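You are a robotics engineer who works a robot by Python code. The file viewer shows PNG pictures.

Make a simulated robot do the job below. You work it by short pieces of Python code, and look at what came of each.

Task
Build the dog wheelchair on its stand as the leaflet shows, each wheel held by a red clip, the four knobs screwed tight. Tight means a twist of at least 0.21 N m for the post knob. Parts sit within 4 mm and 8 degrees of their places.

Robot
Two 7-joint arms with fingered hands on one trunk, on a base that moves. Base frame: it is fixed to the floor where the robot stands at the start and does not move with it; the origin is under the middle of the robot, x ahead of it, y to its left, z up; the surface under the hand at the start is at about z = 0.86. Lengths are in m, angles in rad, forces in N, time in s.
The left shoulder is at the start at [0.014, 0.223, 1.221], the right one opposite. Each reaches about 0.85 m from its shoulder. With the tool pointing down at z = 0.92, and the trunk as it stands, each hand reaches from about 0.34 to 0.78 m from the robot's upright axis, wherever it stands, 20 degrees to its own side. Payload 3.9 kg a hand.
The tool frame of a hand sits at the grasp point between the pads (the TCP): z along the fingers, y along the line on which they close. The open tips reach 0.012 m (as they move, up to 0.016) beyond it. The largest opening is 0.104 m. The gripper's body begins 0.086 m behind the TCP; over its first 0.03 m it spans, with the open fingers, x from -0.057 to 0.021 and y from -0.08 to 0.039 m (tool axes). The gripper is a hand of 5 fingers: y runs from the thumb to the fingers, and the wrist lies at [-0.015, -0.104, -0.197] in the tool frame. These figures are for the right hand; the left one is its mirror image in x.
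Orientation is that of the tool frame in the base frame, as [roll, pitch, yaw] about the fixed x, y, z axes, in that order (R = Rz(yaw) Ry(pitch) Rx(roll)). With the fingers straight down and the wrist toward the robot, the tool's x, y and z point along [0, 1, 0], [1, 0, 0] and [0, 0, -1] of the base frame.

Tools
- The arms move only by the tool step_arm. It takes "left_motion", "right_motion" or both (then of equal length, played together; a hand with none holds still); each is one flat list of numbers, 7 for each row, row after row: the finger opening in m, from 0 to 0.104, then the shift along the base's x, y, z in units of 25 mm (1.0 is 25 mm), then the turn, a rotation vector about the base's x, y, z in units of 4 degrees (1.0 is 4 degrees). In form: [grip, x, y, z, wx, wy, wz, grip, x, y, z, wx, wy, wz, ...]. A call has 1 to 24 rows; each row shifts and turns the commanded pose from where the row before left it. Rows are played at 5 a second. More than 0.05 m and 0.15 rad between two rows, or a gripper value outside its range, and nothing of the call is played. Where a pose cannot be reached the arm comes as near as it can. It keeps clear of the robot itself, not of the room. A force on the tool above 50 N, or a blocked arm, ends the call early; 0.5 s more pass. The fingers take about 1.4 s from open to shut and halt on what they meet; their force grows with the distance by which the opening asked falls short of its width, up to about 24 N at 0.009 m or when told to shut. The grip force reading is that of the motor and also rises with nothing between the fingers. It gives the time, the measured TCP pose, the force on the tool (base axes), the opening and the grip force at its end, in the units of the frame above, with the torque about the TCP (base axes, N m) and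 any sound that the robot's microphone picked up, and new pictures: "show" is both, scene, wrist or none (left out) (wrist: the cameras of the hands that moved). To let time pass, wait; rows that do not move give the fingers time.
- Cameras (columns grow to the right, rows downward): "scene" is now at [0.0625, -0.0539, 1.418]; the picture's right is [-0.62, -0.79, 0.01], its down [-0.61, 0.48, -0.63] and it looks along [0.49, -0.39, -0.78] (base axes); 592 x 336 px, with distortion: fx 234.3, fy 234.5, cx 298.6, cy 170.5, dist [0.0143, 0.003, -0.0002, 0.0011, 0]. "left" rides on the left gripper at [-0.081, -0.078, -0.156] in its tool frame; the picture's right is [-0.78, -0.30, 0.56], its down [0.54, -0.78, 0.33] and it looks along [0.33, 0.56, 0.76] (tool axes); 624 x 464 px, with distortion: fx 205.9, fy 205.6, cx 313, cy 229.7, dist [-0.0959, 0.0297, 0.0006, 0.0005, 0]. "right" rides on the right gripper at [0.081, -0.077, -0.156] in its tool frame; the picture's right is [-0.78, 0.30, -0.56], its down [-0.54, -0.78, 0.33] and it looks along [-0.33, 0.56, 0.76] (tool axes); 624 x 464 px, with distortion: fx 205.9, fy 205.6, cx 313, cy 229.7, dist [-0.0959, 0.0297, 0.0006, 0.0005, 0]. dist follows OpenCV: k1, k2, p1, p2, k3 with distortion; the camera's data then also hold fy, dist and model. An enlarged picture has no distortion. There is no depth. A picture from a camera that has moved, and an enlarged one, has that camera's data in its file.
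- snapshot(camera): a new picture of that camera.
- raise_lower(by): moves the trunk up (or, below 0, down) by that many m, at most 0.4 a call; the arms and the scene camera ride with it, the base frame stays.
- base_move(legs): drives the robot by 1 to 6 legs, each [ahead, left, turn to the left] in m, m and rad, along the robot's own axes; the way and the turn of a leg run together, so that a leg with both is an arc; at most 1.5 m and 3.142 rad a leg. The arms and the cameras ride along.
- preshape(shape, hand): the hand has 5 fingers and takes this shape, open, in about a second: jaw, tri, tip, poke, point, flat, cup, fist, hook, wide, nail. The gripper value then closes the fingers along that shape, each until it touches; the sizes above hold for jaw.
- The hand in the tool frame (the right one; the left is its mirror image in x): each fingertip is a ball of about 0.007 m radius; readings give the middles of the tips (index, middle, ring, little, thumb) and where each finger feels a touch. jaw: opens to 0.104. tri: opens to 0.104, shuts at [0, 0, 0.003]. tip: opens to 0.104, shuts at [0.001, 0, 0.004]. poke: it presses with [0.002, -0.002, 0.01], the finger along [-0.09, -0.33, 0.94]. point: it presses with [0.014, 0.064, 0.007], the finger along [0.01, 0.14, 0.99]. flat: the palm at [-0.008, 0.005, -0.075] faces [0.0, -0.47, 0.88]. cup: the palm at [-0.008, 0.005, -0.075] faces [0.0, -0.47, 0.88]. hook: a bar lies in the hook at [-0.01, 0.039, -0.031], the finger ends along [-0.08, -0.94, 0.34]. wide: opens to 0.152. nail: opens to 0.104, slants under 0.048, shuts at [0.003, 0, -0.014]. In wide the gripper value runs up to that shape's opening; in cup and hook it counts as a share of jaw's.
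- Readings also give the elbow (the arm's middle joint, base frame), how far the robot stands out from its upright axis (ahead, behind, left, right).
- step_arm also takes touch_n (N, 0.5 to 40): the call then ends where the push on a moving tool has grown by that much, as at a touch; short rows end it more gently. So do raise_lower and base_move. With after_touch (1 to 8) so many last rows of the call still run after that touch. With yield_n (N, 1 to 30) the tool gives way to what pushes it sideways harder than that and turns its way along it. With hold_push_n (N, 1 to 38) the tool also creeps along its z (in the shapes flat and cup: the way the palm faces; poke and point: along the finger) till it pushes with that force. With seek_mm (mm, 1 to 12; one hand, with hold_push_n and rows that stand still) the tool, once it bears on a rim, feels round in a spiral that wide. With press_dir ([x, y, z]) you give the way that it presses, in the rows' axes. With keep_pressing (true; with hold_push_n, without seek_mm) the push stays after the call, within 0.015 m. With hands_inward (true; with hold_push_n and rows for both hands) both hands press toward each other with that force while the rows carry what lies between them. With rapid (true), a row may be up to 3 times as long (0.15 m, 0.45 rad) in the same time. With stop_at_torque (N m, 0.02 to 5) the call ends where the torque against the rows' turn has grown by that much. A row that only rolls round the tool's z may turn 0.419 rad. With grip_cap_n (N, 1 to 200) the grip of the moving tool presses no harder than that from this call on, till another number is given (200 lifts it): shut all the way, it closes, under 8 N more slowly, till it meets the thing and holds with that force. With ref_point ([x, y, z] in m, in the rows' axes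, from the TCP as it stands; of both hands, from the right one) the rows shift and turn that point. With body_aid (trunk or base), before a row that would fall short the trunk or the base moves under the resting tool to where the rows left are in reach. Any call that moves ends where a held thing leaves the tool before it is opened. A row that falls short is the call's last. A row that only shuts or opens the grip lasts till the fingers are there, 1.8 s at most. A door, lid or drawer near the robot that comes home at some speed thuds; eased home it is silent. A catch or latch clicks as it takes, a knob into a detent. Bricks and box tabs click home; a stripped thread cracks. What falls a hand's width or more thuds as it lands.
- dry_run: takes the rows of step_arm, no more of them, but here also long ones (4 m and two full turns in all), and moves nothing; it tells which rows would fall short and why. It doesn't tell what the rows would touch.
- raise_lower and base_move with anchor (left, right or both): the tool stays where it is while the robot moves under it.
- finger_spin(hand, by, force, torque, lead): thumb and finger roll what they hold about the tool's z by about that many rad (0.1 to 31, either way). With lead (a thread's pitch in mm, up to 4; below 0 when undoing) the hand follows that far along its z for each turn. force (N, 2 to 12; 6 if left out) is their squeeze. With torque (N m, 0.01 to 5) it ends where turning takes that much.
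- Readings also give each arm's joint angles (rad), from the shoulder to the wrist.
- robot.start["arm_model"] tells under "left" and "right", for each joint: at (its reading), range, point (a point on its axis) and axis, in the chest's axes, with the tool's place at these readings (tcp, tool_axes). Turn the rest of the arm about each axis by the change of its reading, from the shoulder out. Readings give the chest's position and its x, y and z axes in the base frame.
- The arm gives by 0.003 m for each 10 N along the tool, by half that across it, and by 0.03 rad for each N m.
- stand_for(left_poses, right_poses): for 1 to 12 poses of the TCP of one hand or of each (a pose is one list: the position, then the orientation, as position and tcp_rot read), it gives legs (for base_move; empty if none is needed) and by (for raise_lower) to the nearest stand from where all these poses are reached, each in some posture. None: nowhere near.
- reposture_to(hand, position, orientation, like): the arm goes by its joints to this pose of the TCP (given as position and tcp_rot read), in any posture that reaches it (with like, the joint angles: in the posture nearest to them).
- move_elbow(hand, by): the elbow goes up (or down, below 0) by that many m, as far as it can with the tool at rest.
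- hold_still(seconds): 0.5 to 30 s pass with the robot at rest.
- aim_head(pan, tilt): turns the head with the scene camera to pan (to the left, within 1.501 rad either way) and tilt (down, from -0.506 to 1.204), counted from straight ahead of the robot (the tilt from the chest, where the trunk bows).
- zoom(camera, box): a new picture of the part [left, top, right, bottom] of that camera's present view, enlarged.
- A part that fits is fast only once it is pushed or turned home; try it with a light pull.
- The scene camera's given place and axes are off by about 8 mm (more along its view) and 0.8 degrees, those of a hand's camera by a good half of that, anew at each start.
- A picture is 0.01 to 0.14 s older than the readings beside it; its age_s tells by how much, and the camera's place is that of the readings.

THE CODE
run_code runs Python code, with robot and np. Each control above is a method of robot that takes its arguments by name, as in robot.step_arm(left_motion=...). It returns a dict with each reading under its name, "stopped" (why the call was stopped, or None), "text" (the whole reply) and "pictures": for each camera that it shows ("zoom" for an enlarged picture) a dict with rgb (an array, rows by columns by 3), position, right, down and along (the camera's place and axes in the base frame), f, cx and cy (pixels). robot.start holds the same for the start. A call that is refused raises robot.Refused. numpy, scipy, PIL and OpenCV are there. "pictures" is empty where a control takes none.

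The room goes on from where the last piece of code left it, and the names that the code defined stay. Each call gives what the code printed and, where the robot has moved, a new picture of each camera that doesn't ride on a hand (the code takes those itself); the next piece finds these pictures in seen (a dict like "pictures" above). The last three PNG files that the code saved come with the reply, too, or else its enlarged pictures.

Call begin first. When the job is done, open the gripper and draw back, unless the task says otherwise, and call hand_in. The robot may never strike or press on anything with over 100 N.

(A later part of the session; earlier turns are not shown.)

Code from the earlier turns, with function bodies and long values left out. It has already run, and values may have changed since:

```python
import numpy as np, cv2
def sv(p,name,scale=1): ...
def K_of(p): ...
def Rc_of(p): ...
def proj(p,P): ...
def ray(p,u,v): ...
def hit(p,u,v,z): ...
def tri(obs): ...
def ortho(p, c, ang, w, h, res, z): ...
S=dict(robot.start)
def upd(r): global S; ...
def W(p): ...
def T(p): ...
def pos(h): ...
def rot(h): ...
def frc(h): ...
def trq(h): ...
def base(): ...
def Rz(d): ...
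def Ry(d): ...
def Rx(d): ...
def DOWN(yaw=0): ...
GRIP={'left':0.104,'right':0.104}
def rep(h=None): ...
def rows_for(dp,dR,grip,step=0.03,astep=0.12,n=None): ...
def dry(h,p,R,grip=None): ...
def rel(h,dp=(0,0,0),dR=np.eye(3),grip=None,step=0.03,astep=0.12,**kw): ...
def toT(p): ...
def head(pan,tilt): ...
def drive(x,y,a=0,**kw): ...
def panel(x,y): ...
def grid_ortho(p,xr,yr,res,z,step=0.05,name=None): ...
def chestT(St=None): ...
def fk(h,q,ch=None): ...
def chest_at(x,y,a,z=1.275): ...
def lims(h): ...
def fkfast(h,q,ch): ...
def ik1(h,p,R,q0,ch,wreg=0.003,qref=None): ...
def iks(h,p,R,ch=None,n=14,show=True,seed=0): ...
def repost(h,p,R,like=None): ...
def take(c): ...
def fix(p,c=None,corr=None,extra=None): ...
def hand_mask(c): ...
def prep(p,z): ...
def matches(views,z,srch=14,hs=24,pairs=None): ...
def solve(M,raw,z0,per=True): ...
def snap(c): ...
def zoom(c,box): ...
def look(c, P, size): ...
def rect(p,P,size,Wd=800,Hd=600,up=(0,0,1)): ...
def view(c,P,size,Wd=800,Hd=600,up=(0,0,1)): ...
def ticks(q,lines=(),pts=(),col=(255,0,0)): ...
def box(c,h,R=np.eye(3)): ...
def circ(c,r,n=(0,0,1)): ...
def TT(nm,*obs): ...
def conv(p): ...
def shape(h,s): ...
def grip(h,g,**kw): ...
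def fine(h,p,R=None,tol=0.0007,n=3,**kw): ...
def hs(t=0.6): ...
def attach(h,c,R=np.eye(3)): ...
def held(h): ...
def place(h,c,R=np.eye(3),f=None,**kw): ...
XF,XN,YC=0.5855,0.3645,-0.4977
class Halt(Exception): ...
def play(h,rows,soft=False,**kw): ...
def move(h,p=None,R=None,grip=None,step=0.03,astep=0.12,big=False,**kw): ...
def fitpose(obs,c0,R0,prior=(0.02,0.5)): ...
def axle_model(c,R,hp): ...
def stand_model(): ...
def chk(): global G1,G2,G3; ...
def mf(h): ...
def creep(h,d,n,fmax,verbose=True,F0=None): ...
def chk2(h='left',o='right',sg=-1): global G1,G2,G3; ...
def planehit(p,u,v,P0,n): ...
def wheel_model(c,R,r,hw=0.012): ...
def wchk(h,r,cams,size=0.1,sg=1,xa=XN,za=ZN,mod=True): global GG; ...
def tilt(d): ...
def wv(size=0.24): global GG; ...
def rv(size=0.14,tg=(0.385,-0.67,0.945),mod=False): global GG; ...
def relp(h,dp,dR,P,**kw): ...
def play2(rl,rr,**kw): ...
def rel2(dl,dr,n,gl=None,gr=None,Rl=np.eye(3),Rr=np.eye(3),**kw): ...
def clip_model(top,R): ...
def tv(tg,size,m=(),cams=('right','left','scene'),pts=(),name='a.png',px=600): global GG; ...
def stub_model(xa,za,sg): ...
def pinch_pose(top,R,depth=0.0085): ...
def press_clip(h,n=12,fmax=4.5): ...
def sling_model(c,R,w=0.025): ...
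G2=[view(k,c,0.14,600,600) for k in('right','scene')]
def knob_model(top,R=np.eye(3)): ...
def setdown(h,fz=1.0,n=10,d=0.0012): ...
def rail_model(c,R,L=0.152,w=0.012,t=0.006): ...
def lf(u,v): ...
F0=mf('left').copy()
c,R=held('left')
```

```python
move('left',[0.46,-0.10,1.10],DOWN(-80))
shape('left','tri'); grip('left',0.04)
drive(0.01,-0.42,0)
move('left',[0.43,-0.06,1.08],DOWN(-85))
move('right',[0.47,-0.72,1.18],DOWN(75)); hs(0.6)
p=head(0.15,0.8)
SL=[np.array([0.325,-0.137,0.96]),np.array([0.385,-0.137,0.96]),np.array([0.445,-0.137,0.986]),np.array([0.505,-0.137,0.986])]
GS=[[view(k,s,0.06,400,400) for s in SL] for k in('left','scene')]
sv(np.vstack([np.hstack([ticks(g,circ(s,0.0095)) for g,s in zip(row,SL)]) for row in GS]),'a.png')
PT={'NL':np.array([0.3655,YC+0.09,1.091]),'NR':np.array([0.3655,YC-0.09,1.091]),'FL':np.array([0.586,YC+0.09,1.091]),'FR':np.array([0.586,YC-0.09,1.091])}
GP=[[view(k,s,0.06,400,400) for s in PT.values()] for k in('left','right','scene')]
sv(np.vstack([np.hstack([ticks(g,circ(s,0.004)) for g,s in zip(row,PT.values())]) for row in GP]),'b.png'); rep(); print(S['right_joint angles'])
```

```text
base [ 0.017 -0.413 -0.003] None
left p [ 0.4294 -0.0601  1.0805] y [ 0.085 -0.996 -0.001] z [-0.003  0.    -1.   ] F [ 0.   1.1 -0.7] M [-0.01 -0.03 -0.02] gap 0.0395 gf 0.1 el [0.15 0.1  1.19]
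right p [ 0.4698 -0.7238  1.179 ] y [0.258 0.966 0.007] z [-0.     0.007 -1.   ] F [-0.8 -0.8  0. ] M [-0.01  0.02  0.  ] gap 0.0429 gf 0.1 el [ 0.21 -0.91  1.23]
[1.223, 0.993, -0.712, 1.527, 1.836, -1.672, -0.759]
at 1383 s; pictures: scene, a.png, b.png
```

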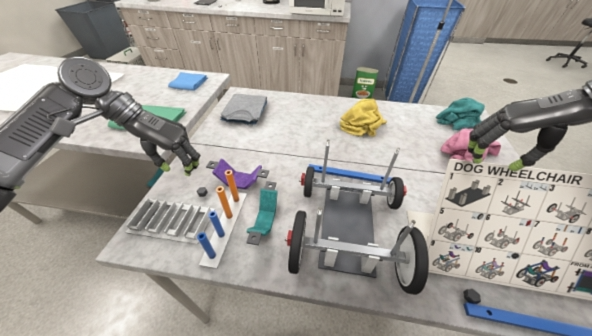

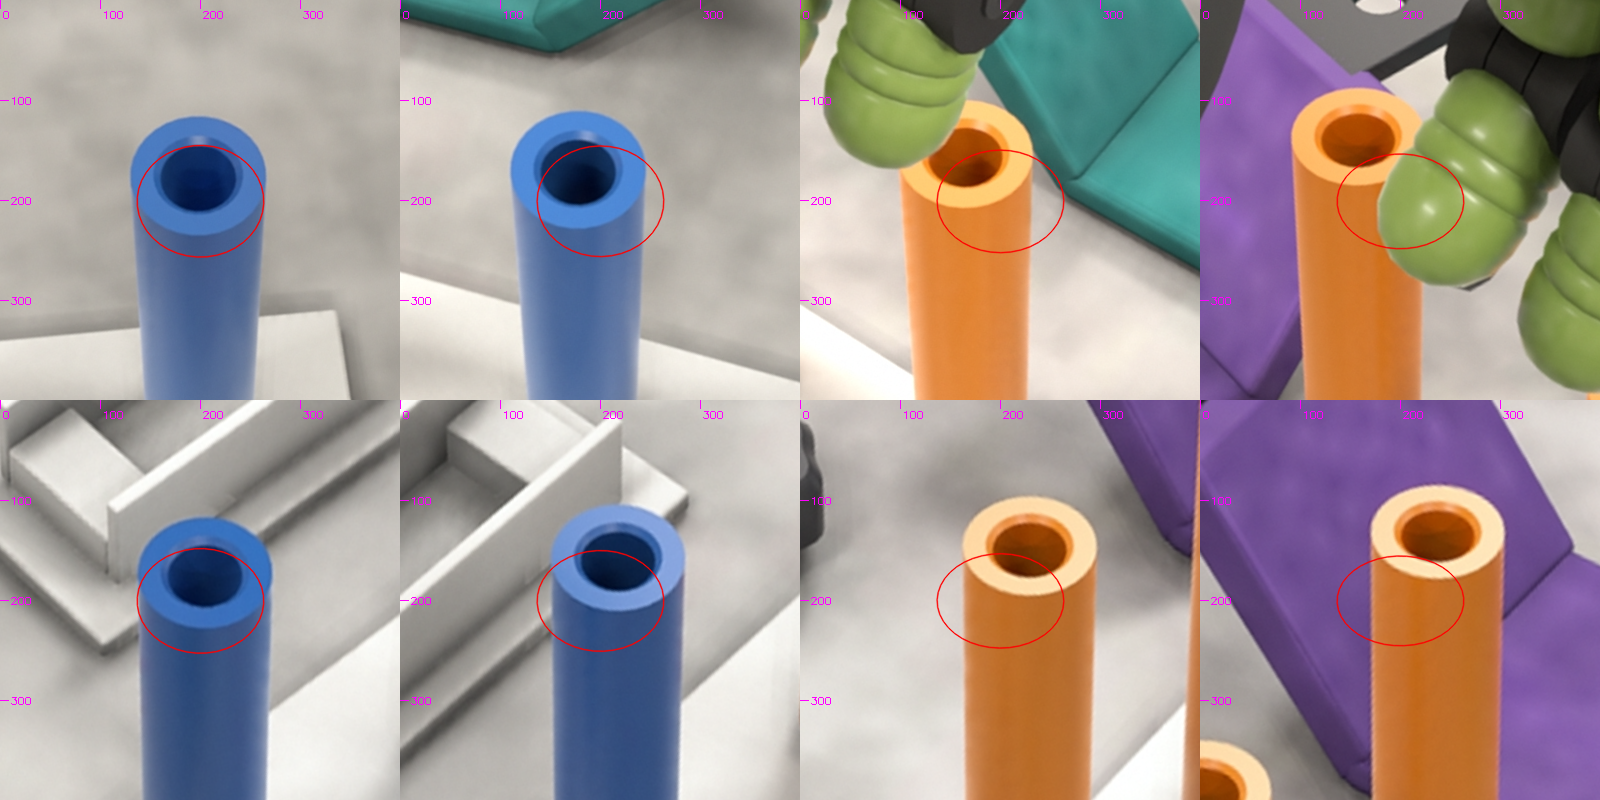

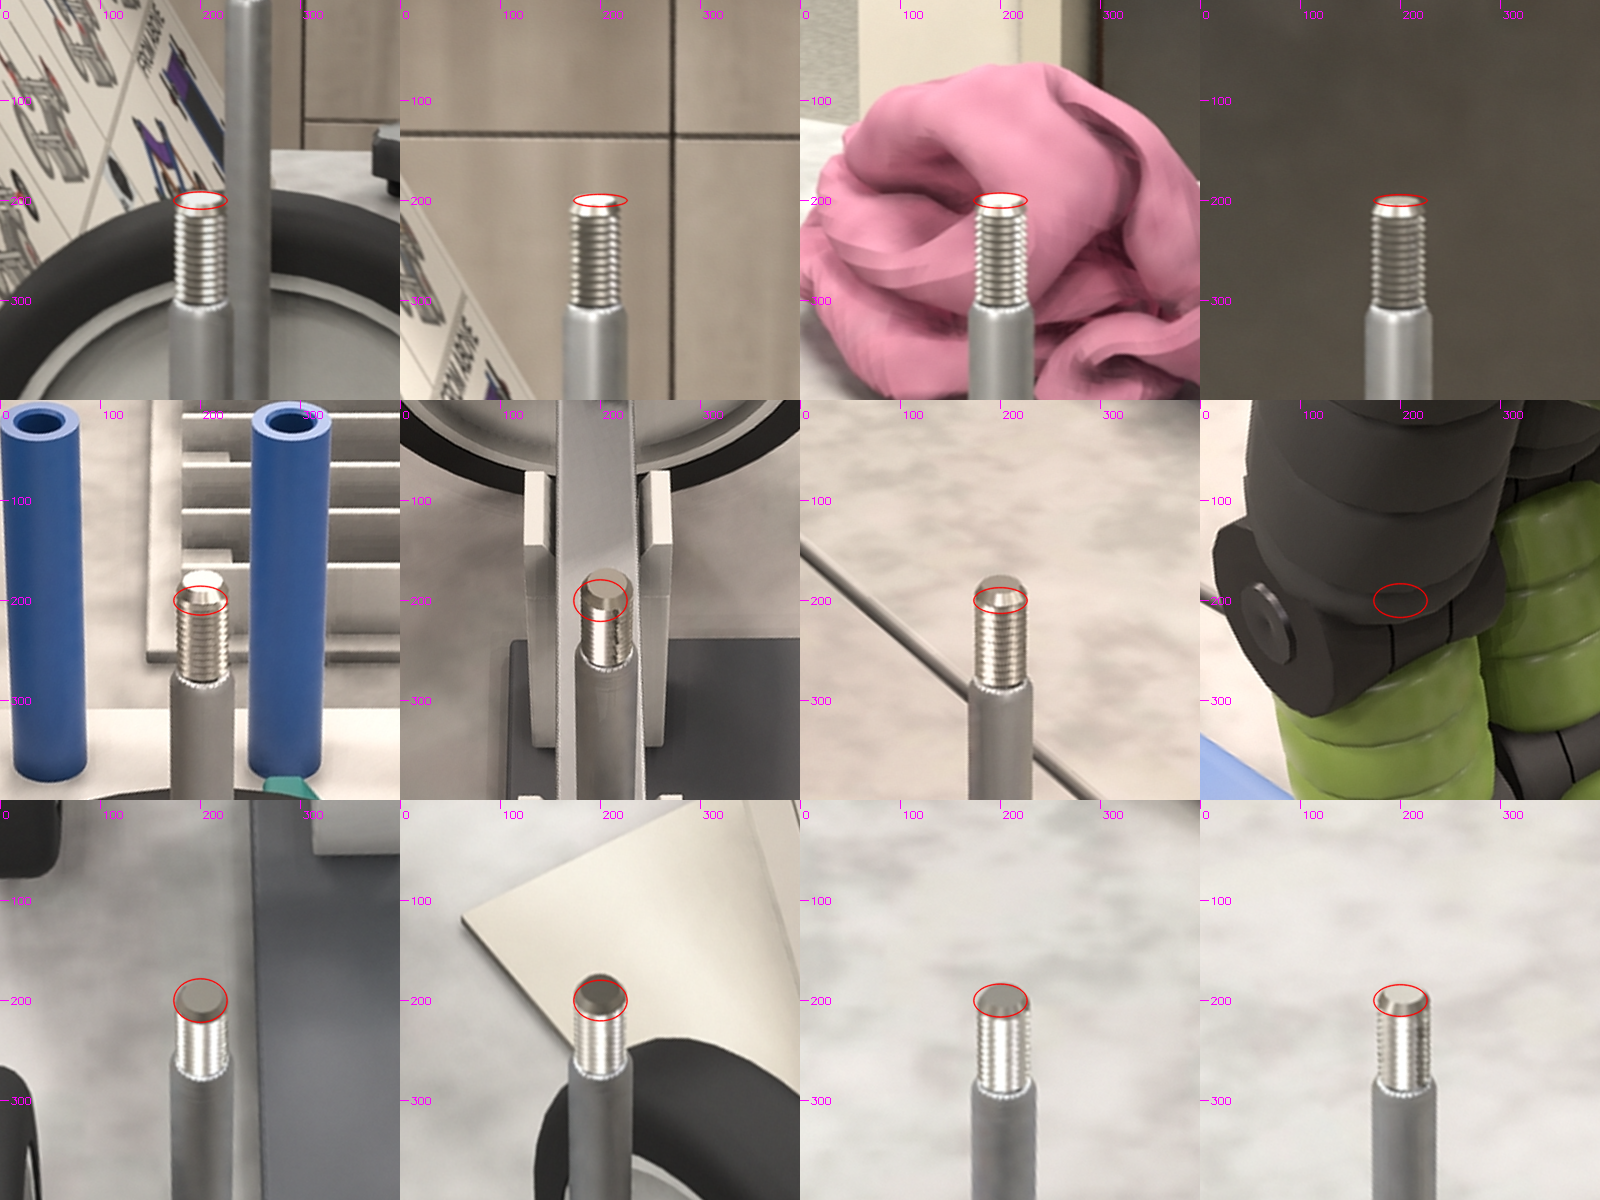

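```python
ST=[TT('s%d'%i,(GS[0][i],*a),(GS[1][i],*b)) for i,(a,b) in enumerate(zip([(198,175),(178,169),(166,153),(158,136)],[(205,172),(218,157),(230,146),(238,131)]))]
def sleeve_model(top,R,L):
    top=np.array(top,float); a=R[:,2]
    return circ(top,0.01,a)+circ(top,0.0056,a)+circ(top-a*L,0.01,a)+[[top,top-a*L]]
RS=DOWN(-80)
s=ST[3]
move('left',s+[0,0,0.04],RS,grip=0.038)
fine('left',s+[0,0,-0.007],RS,step=0.012); hs(0.6)
tips=[pos('left')+rot('left')@np.array(S['left_fingertips'][i]) for i in (0,1,4)]; print(np.round(tips,4))
tv(s-[0,0,0.005],0.08,sleeve_model(s,np.eye(3),0.126),cams=('left','right','scene'),pts=tips); rep('left'); print(S['left_joint angles'])
```

```text
s0 [ 0.3254 -0.1374  0.9673] [1.2 1.2]
s1 [ 0.3886 -0.1373  0.9672] [0.8 0.8]
s2 [ 0.4517 -0.1375  0.9923] [1.2 1.2]
s3 [ 0.515  -0.1373  0.9922] [1.4 1.4]
[[ 0.51   -0.1645  0.9829]
 [ 0.5283 -0.1608  0.982 ]
 [ 0.509  -0.11    0.9841]]
left p [ 0.5141 -0.1367  0.9867] y [ 0.173 -0.985 -0.001] z [-0.006 -0.    -1.   ] F [ 0.4 -0.2  0.5] M [-0.01 -0.01 -0.02] gap 0.0383 gf 0.0 el [0.22 0.03 1.14]
{'left_mean force': [0.18, -0.33, -0.07], 'right_mean force': [-0.15, -0.05, 0.01]}
[0.885, 0.806, -0.698, 1.335, 1.618, -1.468, -1.093]
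at 1388 s; pictures: scene, a.png
```

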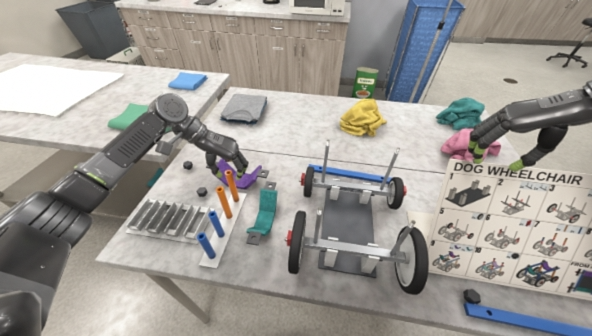

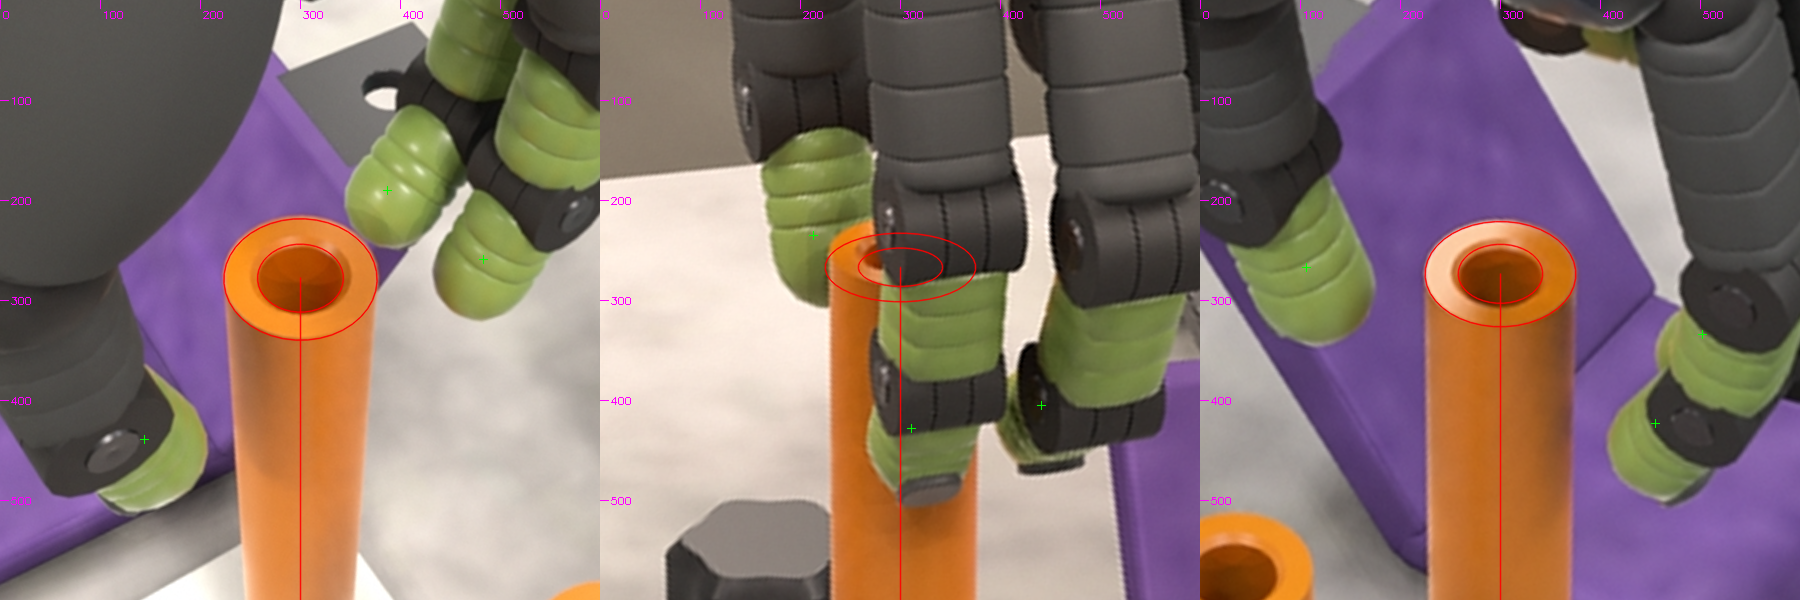

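```python
grip('left',0.008,grip_cap_n=9); hs(0.6); rep('left')
attach('left',s,np.eye(3)); F0=mf('left').copy()
creep('left',[0,0,0.008],3,3,F0=F0)
rel('left',[0,0,0.06],step=0.012); hs(0.6); rep('left')
c,R=held('left'); tv(c-[0,0,0.09],0.2,sleeve_model(c,R,0.129),cams=('left','right','scene'))
```

```text
left p [ 0.5141 -0.1367  0.9866] y [ 0.175 -0.985 -0.003] z [-0.005  0.002 -1.   ] F [ 0.4 -0.4  0.2] M [ 0.01 -0.04 -0.02] gap 0.016 gf 6.2 el [0.22 0.03 1.14]
{'left_mean force': [-0.25, -0.4, 0.0], 'left_touch': [[-0.0051, 0.0085, 0.0036], [0.0069, 0.0084, 0.003], None, None, [-0.0002, -0.0073, 0.0011]], 'right_mean force': [0.3, -0.12, -0.11]}
[ 0.5131 -0.1364  0.9956] [ 0.3 -0.2 -0.8] [0.   0.02 0.04] 
[ 0.514  -0.1381  1.0024] [ 0.2 -0.3 -0.9] [0.02 0.02 0.  ] 
[ 0.5156 -0.1363  1.0103] [ 0.1 -0.1 -0.8] [ 0.02 -0.02  0.03] 
left p [ 0.5156 -0.1374  1.0696] y [ 0.172 -0.985 -0.003] z [-0.008  0.001 -1.   ] F [-0.3 -0.4 -0.3] M [ 0.02 -0.02 -0.02] gap 0.015 gf 8.9 el [0.23 0.03 1.17]
{'left_mean force': [-0.01, -0.26, -0.74], 'left_touch': [[-0.0057, 0.009, 0.0044], [0.0066, 0.0091, 0.0028], None, None, [-0.0009, -0.0079, 0.0018]], 'right_mean force': [-0.02, -0.03, -0.1]}
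at 1395 s; pictures: scene, a.png
```

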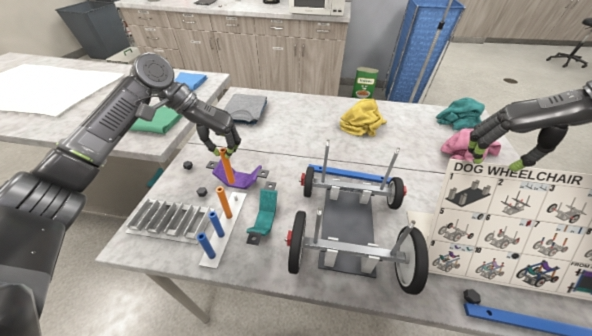

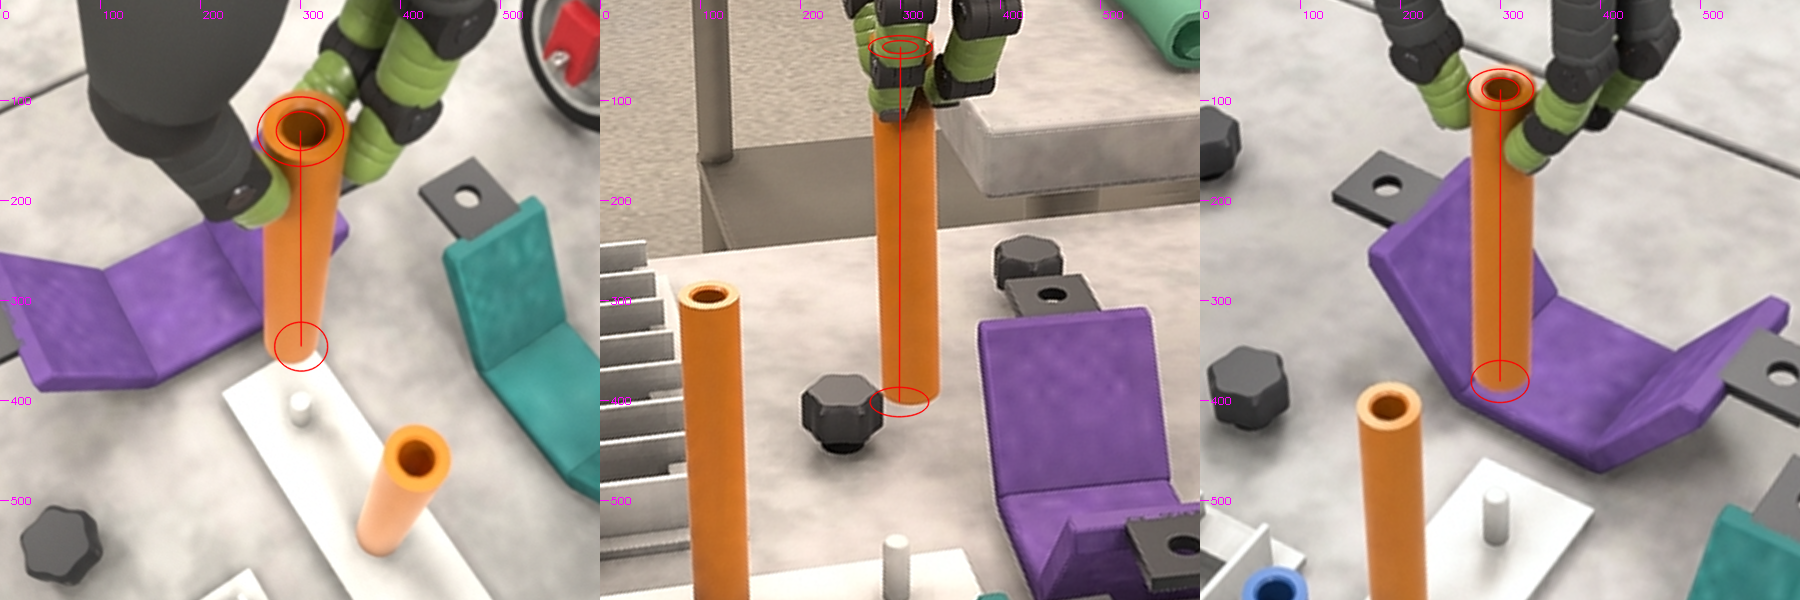

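```python
move('right',[0.56,-0.82,1.19],DOWN(50))
place('left',[0.52,-0.16,1.25],np.eye(3))
place('left',[0.584,-0.45,1.245],np.eye(3))
place('left',PT['FR']+[-0.003,0,0.128+0.010],np.eye(3),f=fine); hs(0.8)
def slook(P,L,h='left',size=0.06):
    c,R=held(h); global G2
    tv(P+[0,0,0.005],size,cams=('left','right','scene'),pts=[P,c-R[:,2]*L])
    G2=[view(k,c-R[:,2]*L/2,0.17,400,600) for k in('left','right','scene')]
    sv(np.hstack([ticks(g,[[P,P+[0,0,0.15]]]) for g in G2]),'b.png')
    print([ (g['cam'] if 'cam' in g else '', g['right'].round(2)) for g in GG])
slook(PT['FR'],0.128); rep(); print(S['left_joint angles'])
```

```text
left p [ 0.5842 -0.5673  1.2258] y [ 0.175 -0.985 -0.006] z [-0.005  0.005 -1.   ] F [-0.8  0.6 -0.9] M [0.   0.02 0.  ] gap 0.0142 gf 9.2 el [ 0.31 -0.34  1.36]
{'left_touch': [[-0.0062, 0.0089, 0.0044], [0.0069, 0.0088, 0.0026], None, None, [0.0003, -0.009, 0.0025]], 'left hand out of reach, approached as far as the arm can': 'row 5 (row 5: joint 2 at its end (1 is at the shoulder); short by 0.021 m and 0.0 rad)', "left joints allow a turn about the tool's z of": [0.0, 0.0]}
Traceback (most recent call last):
  File "code38", line 3, in place
    return (f or move)(h,p,Rt,**kw)
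           ~~~~~~~~~~~^^^^^^^^^^^^^
  File "code34", line 3, in fine
    r=move(h,p,R,**kw)
  File "code39", line 18, in move
    r=play(h,rows_for(dp,dR,GRIP[h],step,astep),**kw)
  File "code39", line 8, in play
    if bad and not soft: rep(h); raise Halt(str(bad))
                                 ^^^^^^^^^^^^^^^^^^^^
Halt: ['left hand out of reach, approached as far as the arm can row 5 (row 5: joint 2 at its end (1 is at the shoulder); short by 0.021 m and 0.0 rad)']
at 1403 s; pictures: scene
```

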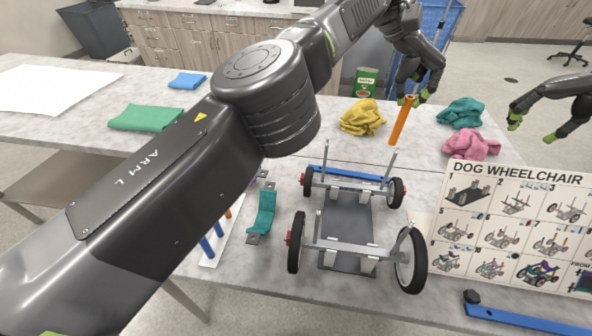

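```python
rel('left',[0,0.03,0.008])
drive(0.02,-0.56,0,anchor='left')
move('right',[0.56,-0.82,1.19],DOWN(50))
p=head(0.0,0.6)
place('left',PT['FR']+[-0.003,0,0.128+0.010],np.eye(3),f=fine); hs(0.8)
def slook(P,L,h='left',size=0.06):
    c,R=held(h); global G2
    tv(P+[0,0,0.005],size,cams=('left','right','scene'),pts=[P,c-R[:,2]*L])
    G2=[view(k,c-R[:,2]*L/2,0.12,400,600) for k in('left','right','scene')]
    sv(np.hstack([ticks(g,[[P,P+[0,0,0.15]]]) for g in G2]),'b.png')
    print([g['right'].round(2) for g in GG])
slook(PT['FR'],0.128); rep(); print(S['left_joint angles'])
```

```text
base [ 0.016 -0.562 -0.004] None
[array([-0.53, -0.85,  0.  ]), array([ 0.85, -0.53,  0.  ]), array([-0.04, -1.  ,  0.  ])]
left p [ 0.5813 -0.5856  1.2228] y [ 0.179 -0.984 -0.001] z [-0.004 -0.    -1.   ] F [-0.6  0.2 -1.3] M [ 0.02 -0.02  0.01] gap 0.0146 gf 9.1 el [ 0.35 -0.3   1.33]
right p [ 0.5584 -0.8166  1.1886] y [0.643 0.766 0.001] z [-0.001  0.002 -1.   ] F [-0.3  0.3 -0.1] M [-0.    0.01 -0.01] gap 0.0429 gf 0.0 el [ 0.26 -1.02  1.24]
{'left_mean force': [0.29, -0.07, -0.87], 'left_touch': [[-0.0064, 0.0081, 0.0031], [0.007, 0.0081, 0.0032], None, None, [0.0002, -0.0087, 0.0034]], 'right_mean force': [0.14, 0.07, 0.03]}
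[1.728, 0.188, -1.319, 0.916, 1.908, -1.361, -0.628]
at 1415 s; pictures: scene, a.png, b.png
```

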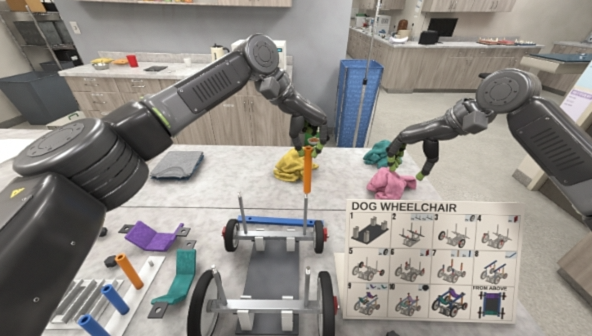

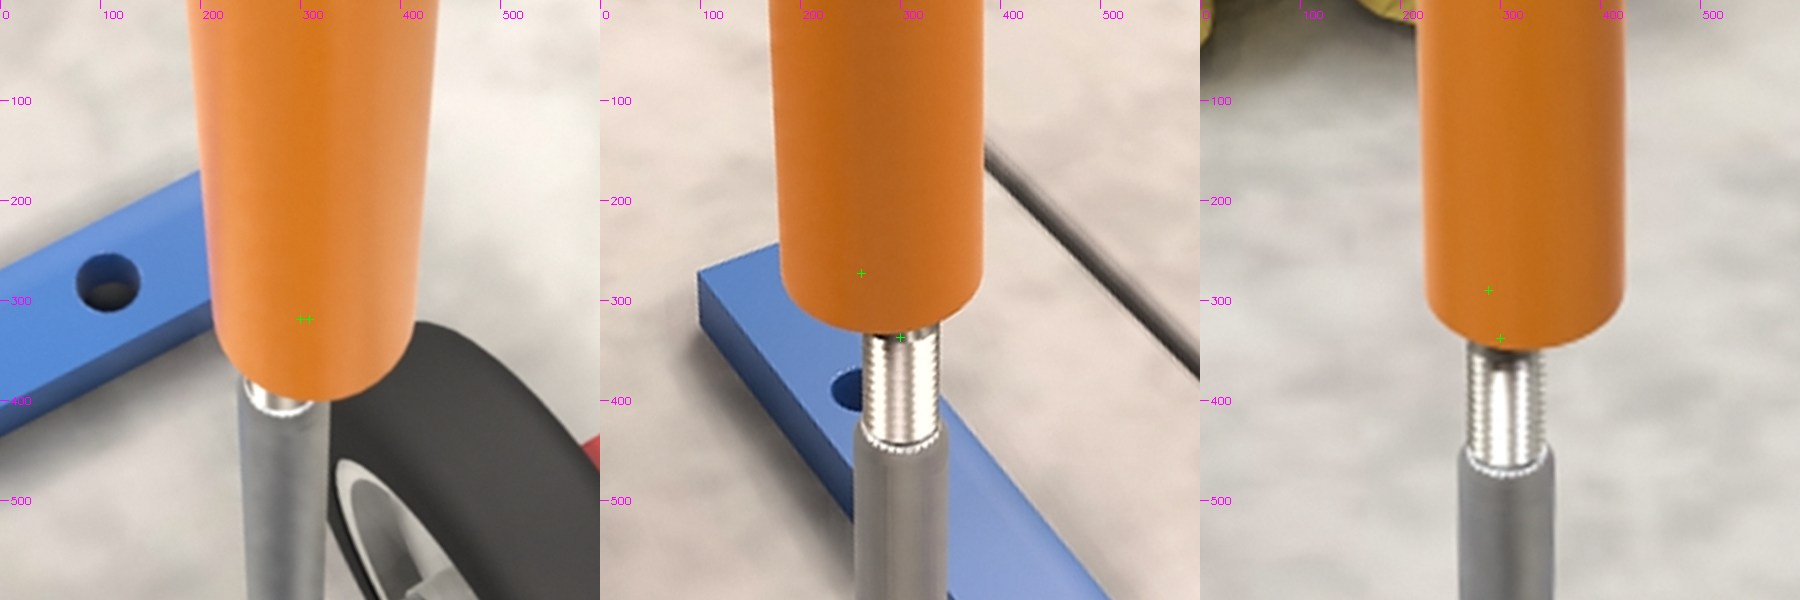

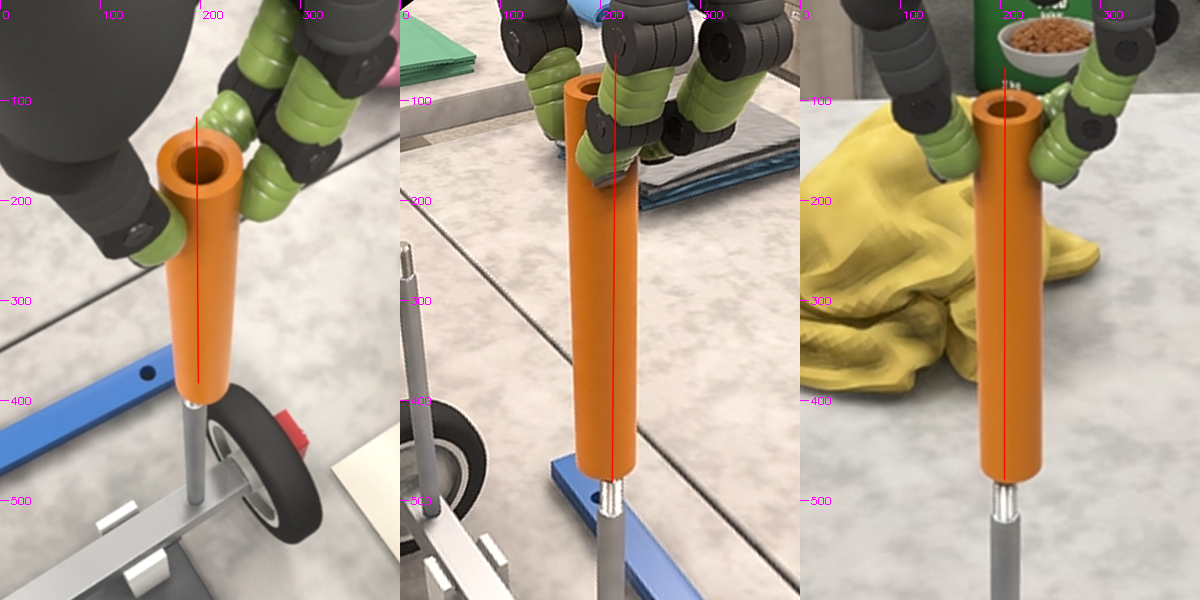

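```python
def offs(pairs,scale=1e-4):
    A=np.array([GG[i]['right'][:2] for i,_,_ in pairs]); b=np.array([(p_-s_)*scale for _,s_,p_ in pairs])
    d=np.linalg.lstsq(A,b,rcond=None)[0]; print('shift',(d*1e3).round(1),'res',((A@d-b)*1e3).round(1)); return np.r_[d,0]
def sdown(h,d):
    F0=mf(h).copy(); rel(h,d); hs(0.5)
    return creep(h,[0,0,-0.004],8,1.5,F0=F0),F0
d=offs([(0,314,280),(1,281,301),(2,325,306)])
stop,F0=sdown('left',d); print(stop)
slook(PT['FR'],0.128,size=0.1)
```

```text
shift [3.5 1.8] res [ 0.  0. -0.]
[ 0.5833 -0.5849  1.2191] [ 0.1 -0.4 -0.9] [ 0.03  0.01 -0.01] 
[ 0.5846 -0.584   1.215 ] [-0.  -0.4 -1. ] [ 0.02  0.02 -0.02] 
[ 0.5846 -0.5851  1.211 ] [ 0.1  0.  -0.7] [-0.02 -0.02 -0.01] 
[ 0.5849 -0.5842  1.2064] [ 0.2  0.2 -1. ] [-0.   -0.02  0.02] 
[ 0.5842 -0.5857  1.2033] [ 0.  -0.2 -0.8] [ 0.03  0.01 -0.03] 
[ 0.5842 -0.5834  1.1984] [ 0.1  0.  -0.9] [-0.    0.01  0.03] 
[ 0.5845 -0.5842  1.1958] [-0.  -0.3 -0.6] [ 0.02  0.01 -0.03] 
[ 0.5845 -0.5839  1.1914] [ 0.5 -0.3 -0.6] [-0.02 -0.02  0.01] 
False
[array([-0.56, -0.83,  0.  ]), array([ 0.85, -0.53,  0.  ]), array([-0.04, -1.  ,  0.  ])]
at 1423 s; pictures: scene, a.png, b.png
```

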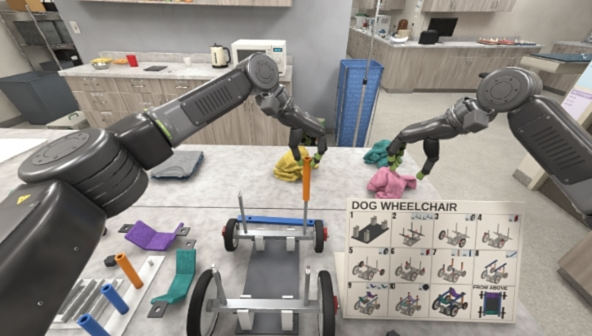

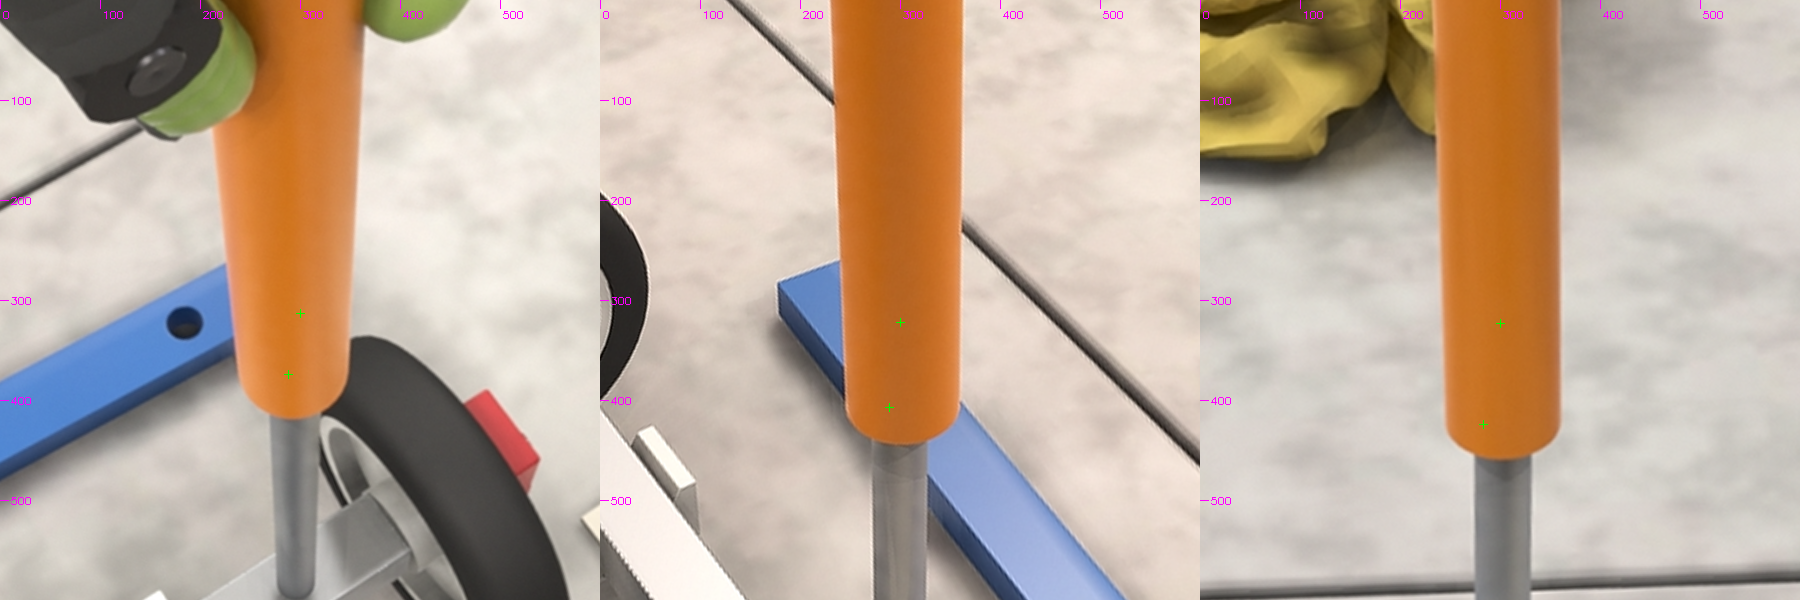

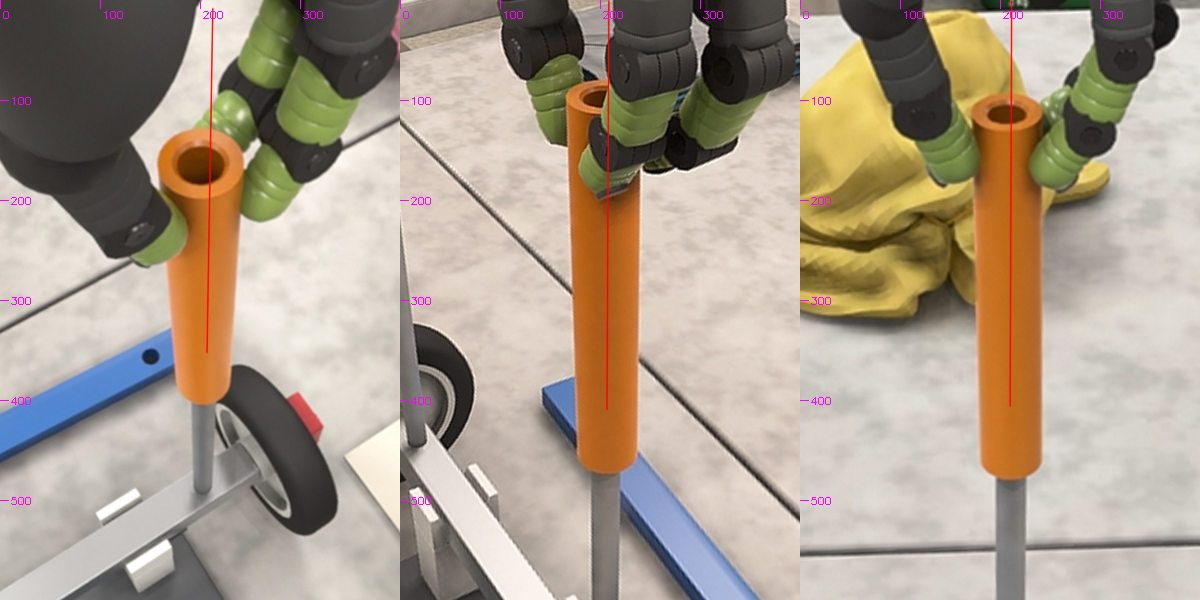

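```python
def sfinish(h,F0,shift=(0,0,0)):
    rel(h,shift)
    z=held(h)[0][2]; n=int((z-1.062)/0.012)
    st=creep(h,[0,0,-0.012],n,2.0,F0=F0)
    if st: raise Halt('binding')
    creep(h,[0,0,-0.0025],12,1.5,F0=F0); print('top at',held(h)[0].round(4), T(S[h+'_elbow']).round(2))
    rel(h,[0,0,0.001]); grip(h,0.04); hs(0.5); print(mf(h).round(1))
    rel(h,[0,0,0.07],step=0.02)
sfinish('left',F0,[0,-0.0008,0])
hs(0.5); tv(PT['FR']-[0,0,0.08],0.24,cams=('left','right','scene'))
```

```text
[ 0.5836 -0.5855  1.1784] [-0.1 -0.2 -0.6] [-0.03  0.01  0.  ] 
[ 0.5841 -0.5864  1.1675] [ 0.1  0.3 -1. ] [0.01 0.   0.04] 
[ 0.5824 -0.5871  1.1539] [ 0.2 -0.1 -0.8] [0.02 0.01 0.01] 
[ 0.5838 -0.5856  1.142 ] [-0.2 -0.2 -0.6] [-0.01 -0.   -0.02] 
[ 0.5835 -0.5864  1.1318] [ 0.1 -0.1 -1.1] [0.05 0.01 0.01] 
[ 0.5827 -0.5861  1.1188] [ 0.3  0.1 -1.2] [0.02 0.02 0.02] 
[ 0.5832 -0.5857  1.1073] [ 0.1  0.3 -0.9] [-0.01 -0.01  0.02] 
[ 0.5827 -0.585   1.0949] [ 0.3  0.3 -0.7] [-0.02 -0.02 -0.02] 
[ 0.584  -0.5857  1.0817] [ 0.1 -0.2 -0.6] [-0.03 -0.   -0.01] 
[ 0.5841 -0.5861  1.0708] [ 0.5 -0.3 -0.7] [-0.02 -0.02 -0.01] 
[ 0.5837 -0.586   1.0599] [ 0.3  0.2 -0.8] [-0.03 -0.03  0.02] 
[ 0.5842 -0.5858  1.0564] [-0.3 -0.4 -1.4] [-0.04 -0.01  0.04] 
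[ 0.5842 -0.5867  1.055 ] [ 0.3 -0.3 -0.9] [-0.01  0.02  0.  ] 
[ 0.5845 -0.5858  1.053 ] [-0.1 -0.1 -0.9] [0.01 0.03 0.02] 
[ 0.5836 -0.5858  1.0502] [ 0.3 -0.7  0.2] [-0.02  0.02  0.01] 
[ 0.585  -0.5856  1.0498] [ 0.5 -0.5  4. ] [ 0.   -0.01  0.01] 
top at [ 0.5858 -0.5861  1.0554] [ 0.35 -0.28  1.24]
[ 0.1  0.2 -0.1]
at 1443 s; pictures: scene, a.png
```

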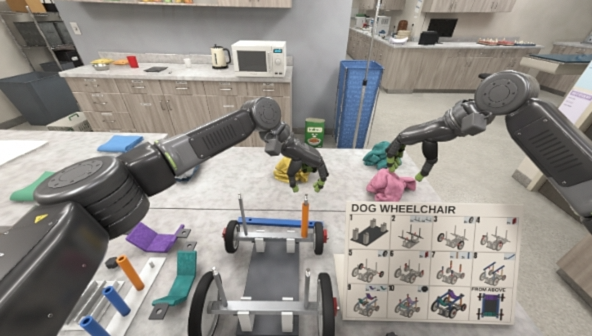

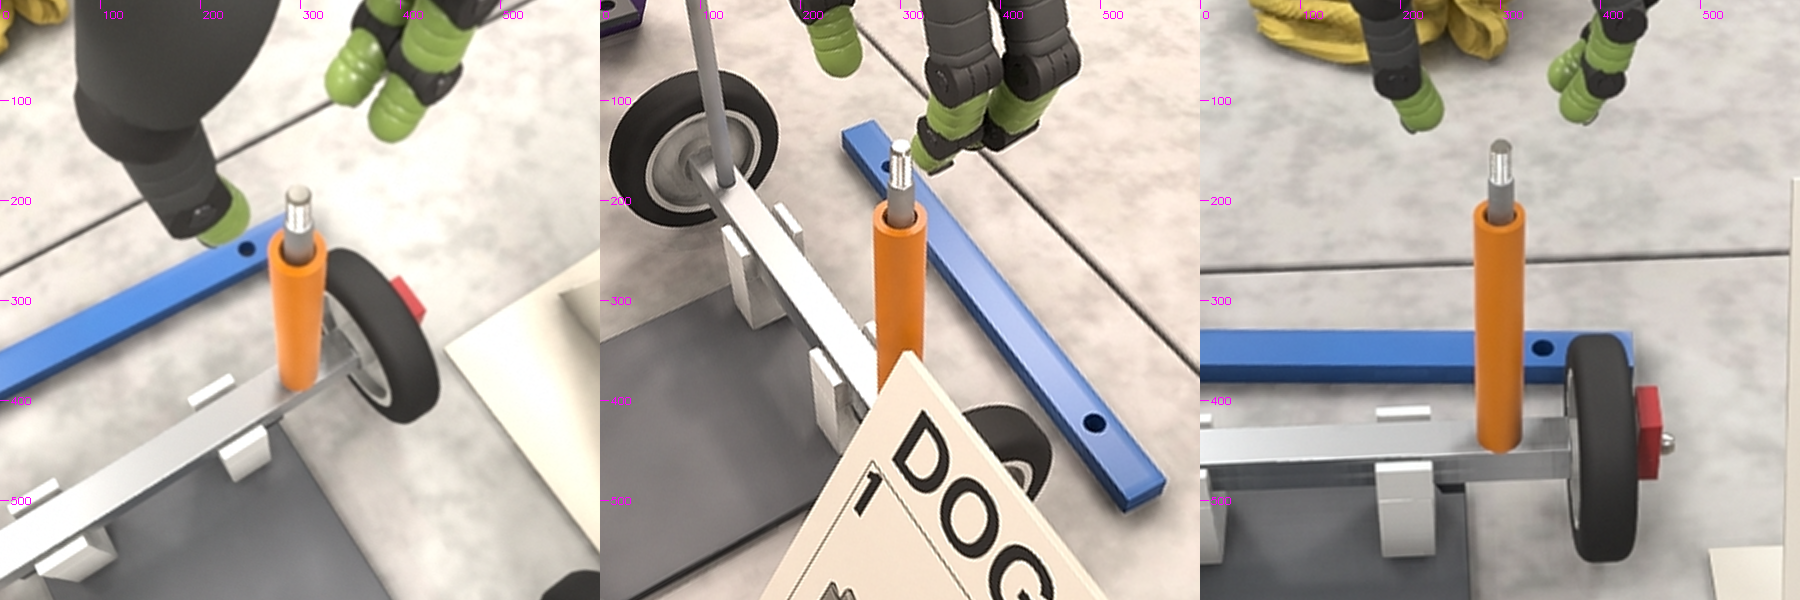

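```python
def sgrab(s,yaw):
    R=DOWN(yaw)
    move('left',[s[0],s[1],1.14],R,grip=0.038)
    move('left',s+[0,0,0.03],R)
    fine('left',s+[0,0,-0.007],R,step=0.012); hs(0.5); print(pos('left').round(4),mf('left').round(1),S['left_joint angles'])
    grip('left',0.008,grip_cap_n=9); hs(0.6); print(S['left_finger_gap'],S['left_grasp_force'],S.get('left_touch'))
    attach('left',s,np.eye(3)); F0=mf('left').copy()
    if creep('left',[0,0,0.01],3,3,F0=F0): raise Halt('stuck')
    rel('left',[0,0,0.03],step=0.015)
rel('left',[0,0,0.03])
sgrab(ST[2],-55)
place('left',[0.47,-0.16,1.245],np.eye(3))
attach('left',held('left')[0],np.eye(3))
RSL=Rz(-25)
place('left',PT['FL']+[0,0.02,0.15],RSL,astep=0.08)
place('left',PT['FL']+[0,0,0.128+0.010],RSL,f=fine)
move('right',[0.55,-0.70,1.19],DOWN(55)); hs(0.8)
slook(PT['FL'],0.128); rep()
```

```text
[ 0.4506 -0.1386  0.9853] [0.  0.2 0.1] [1.203, 1.375, -1.429, 1.51, 2.082, -0.955, -1.065]
0.015 7.0 [[-0.0058, 0.0083, 0.0037], [0.0061, 0.0101, 0.0035], None, None, [0.0003, -0.0089, 0.0022]]
[ 0.4504 -0.1372  0.9963] [-0.2 -0.  -0.7] [-0.    0.01  0.02] 
[ 0.4506 -0.1368  1.0049] [-0.1 -0.1 -0.5] [-0.02  0.02  0.01] 
[ 0.4509 -0.1368  1.0152] [ 0.2  0.  -0.7] [0.01 0.   0.  ] 
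[array([-0.55, -0.84,  0.  ]), array([ 0.9 , -0.44,  0.  ]), array([ 0.31, -0.95,  0.  ])]
left p [ 0.5832 -0.4077  1.2213] y [ 0.167 -0.986 -0.001] z [-0.001  0.    -1.   ] F [-0.1 -0.4 -0.8] M [-0.01  0.03 -0.02] gap 0.0146 gf 9.1 el [ 0.32 -0.19  1.32]
right p [ 0.5501 -0.7004  1.1859] y [ 0.577  0.817 -0.002] z [-0.003 -0.    -1.   ] F [-0.1 -0.1  0.2] M [-0.02 -0.02 -0.02] gap 0.0429 gf 0.1 el [ 0.3  -0.97  1.24]
{'left_mean force': [-0.26, -0.37, -0.78], 'left_touch': [[-0.0049, 0.0076, 0.0033], [0.0073, 0.0076, 0.0037], None, None, [0.0, -0.0105, 0.0027]], 'right_mean force': [0.09, 0.0, 0.14]}
at 1470 s; pictures: scene, a.png, b.png
```

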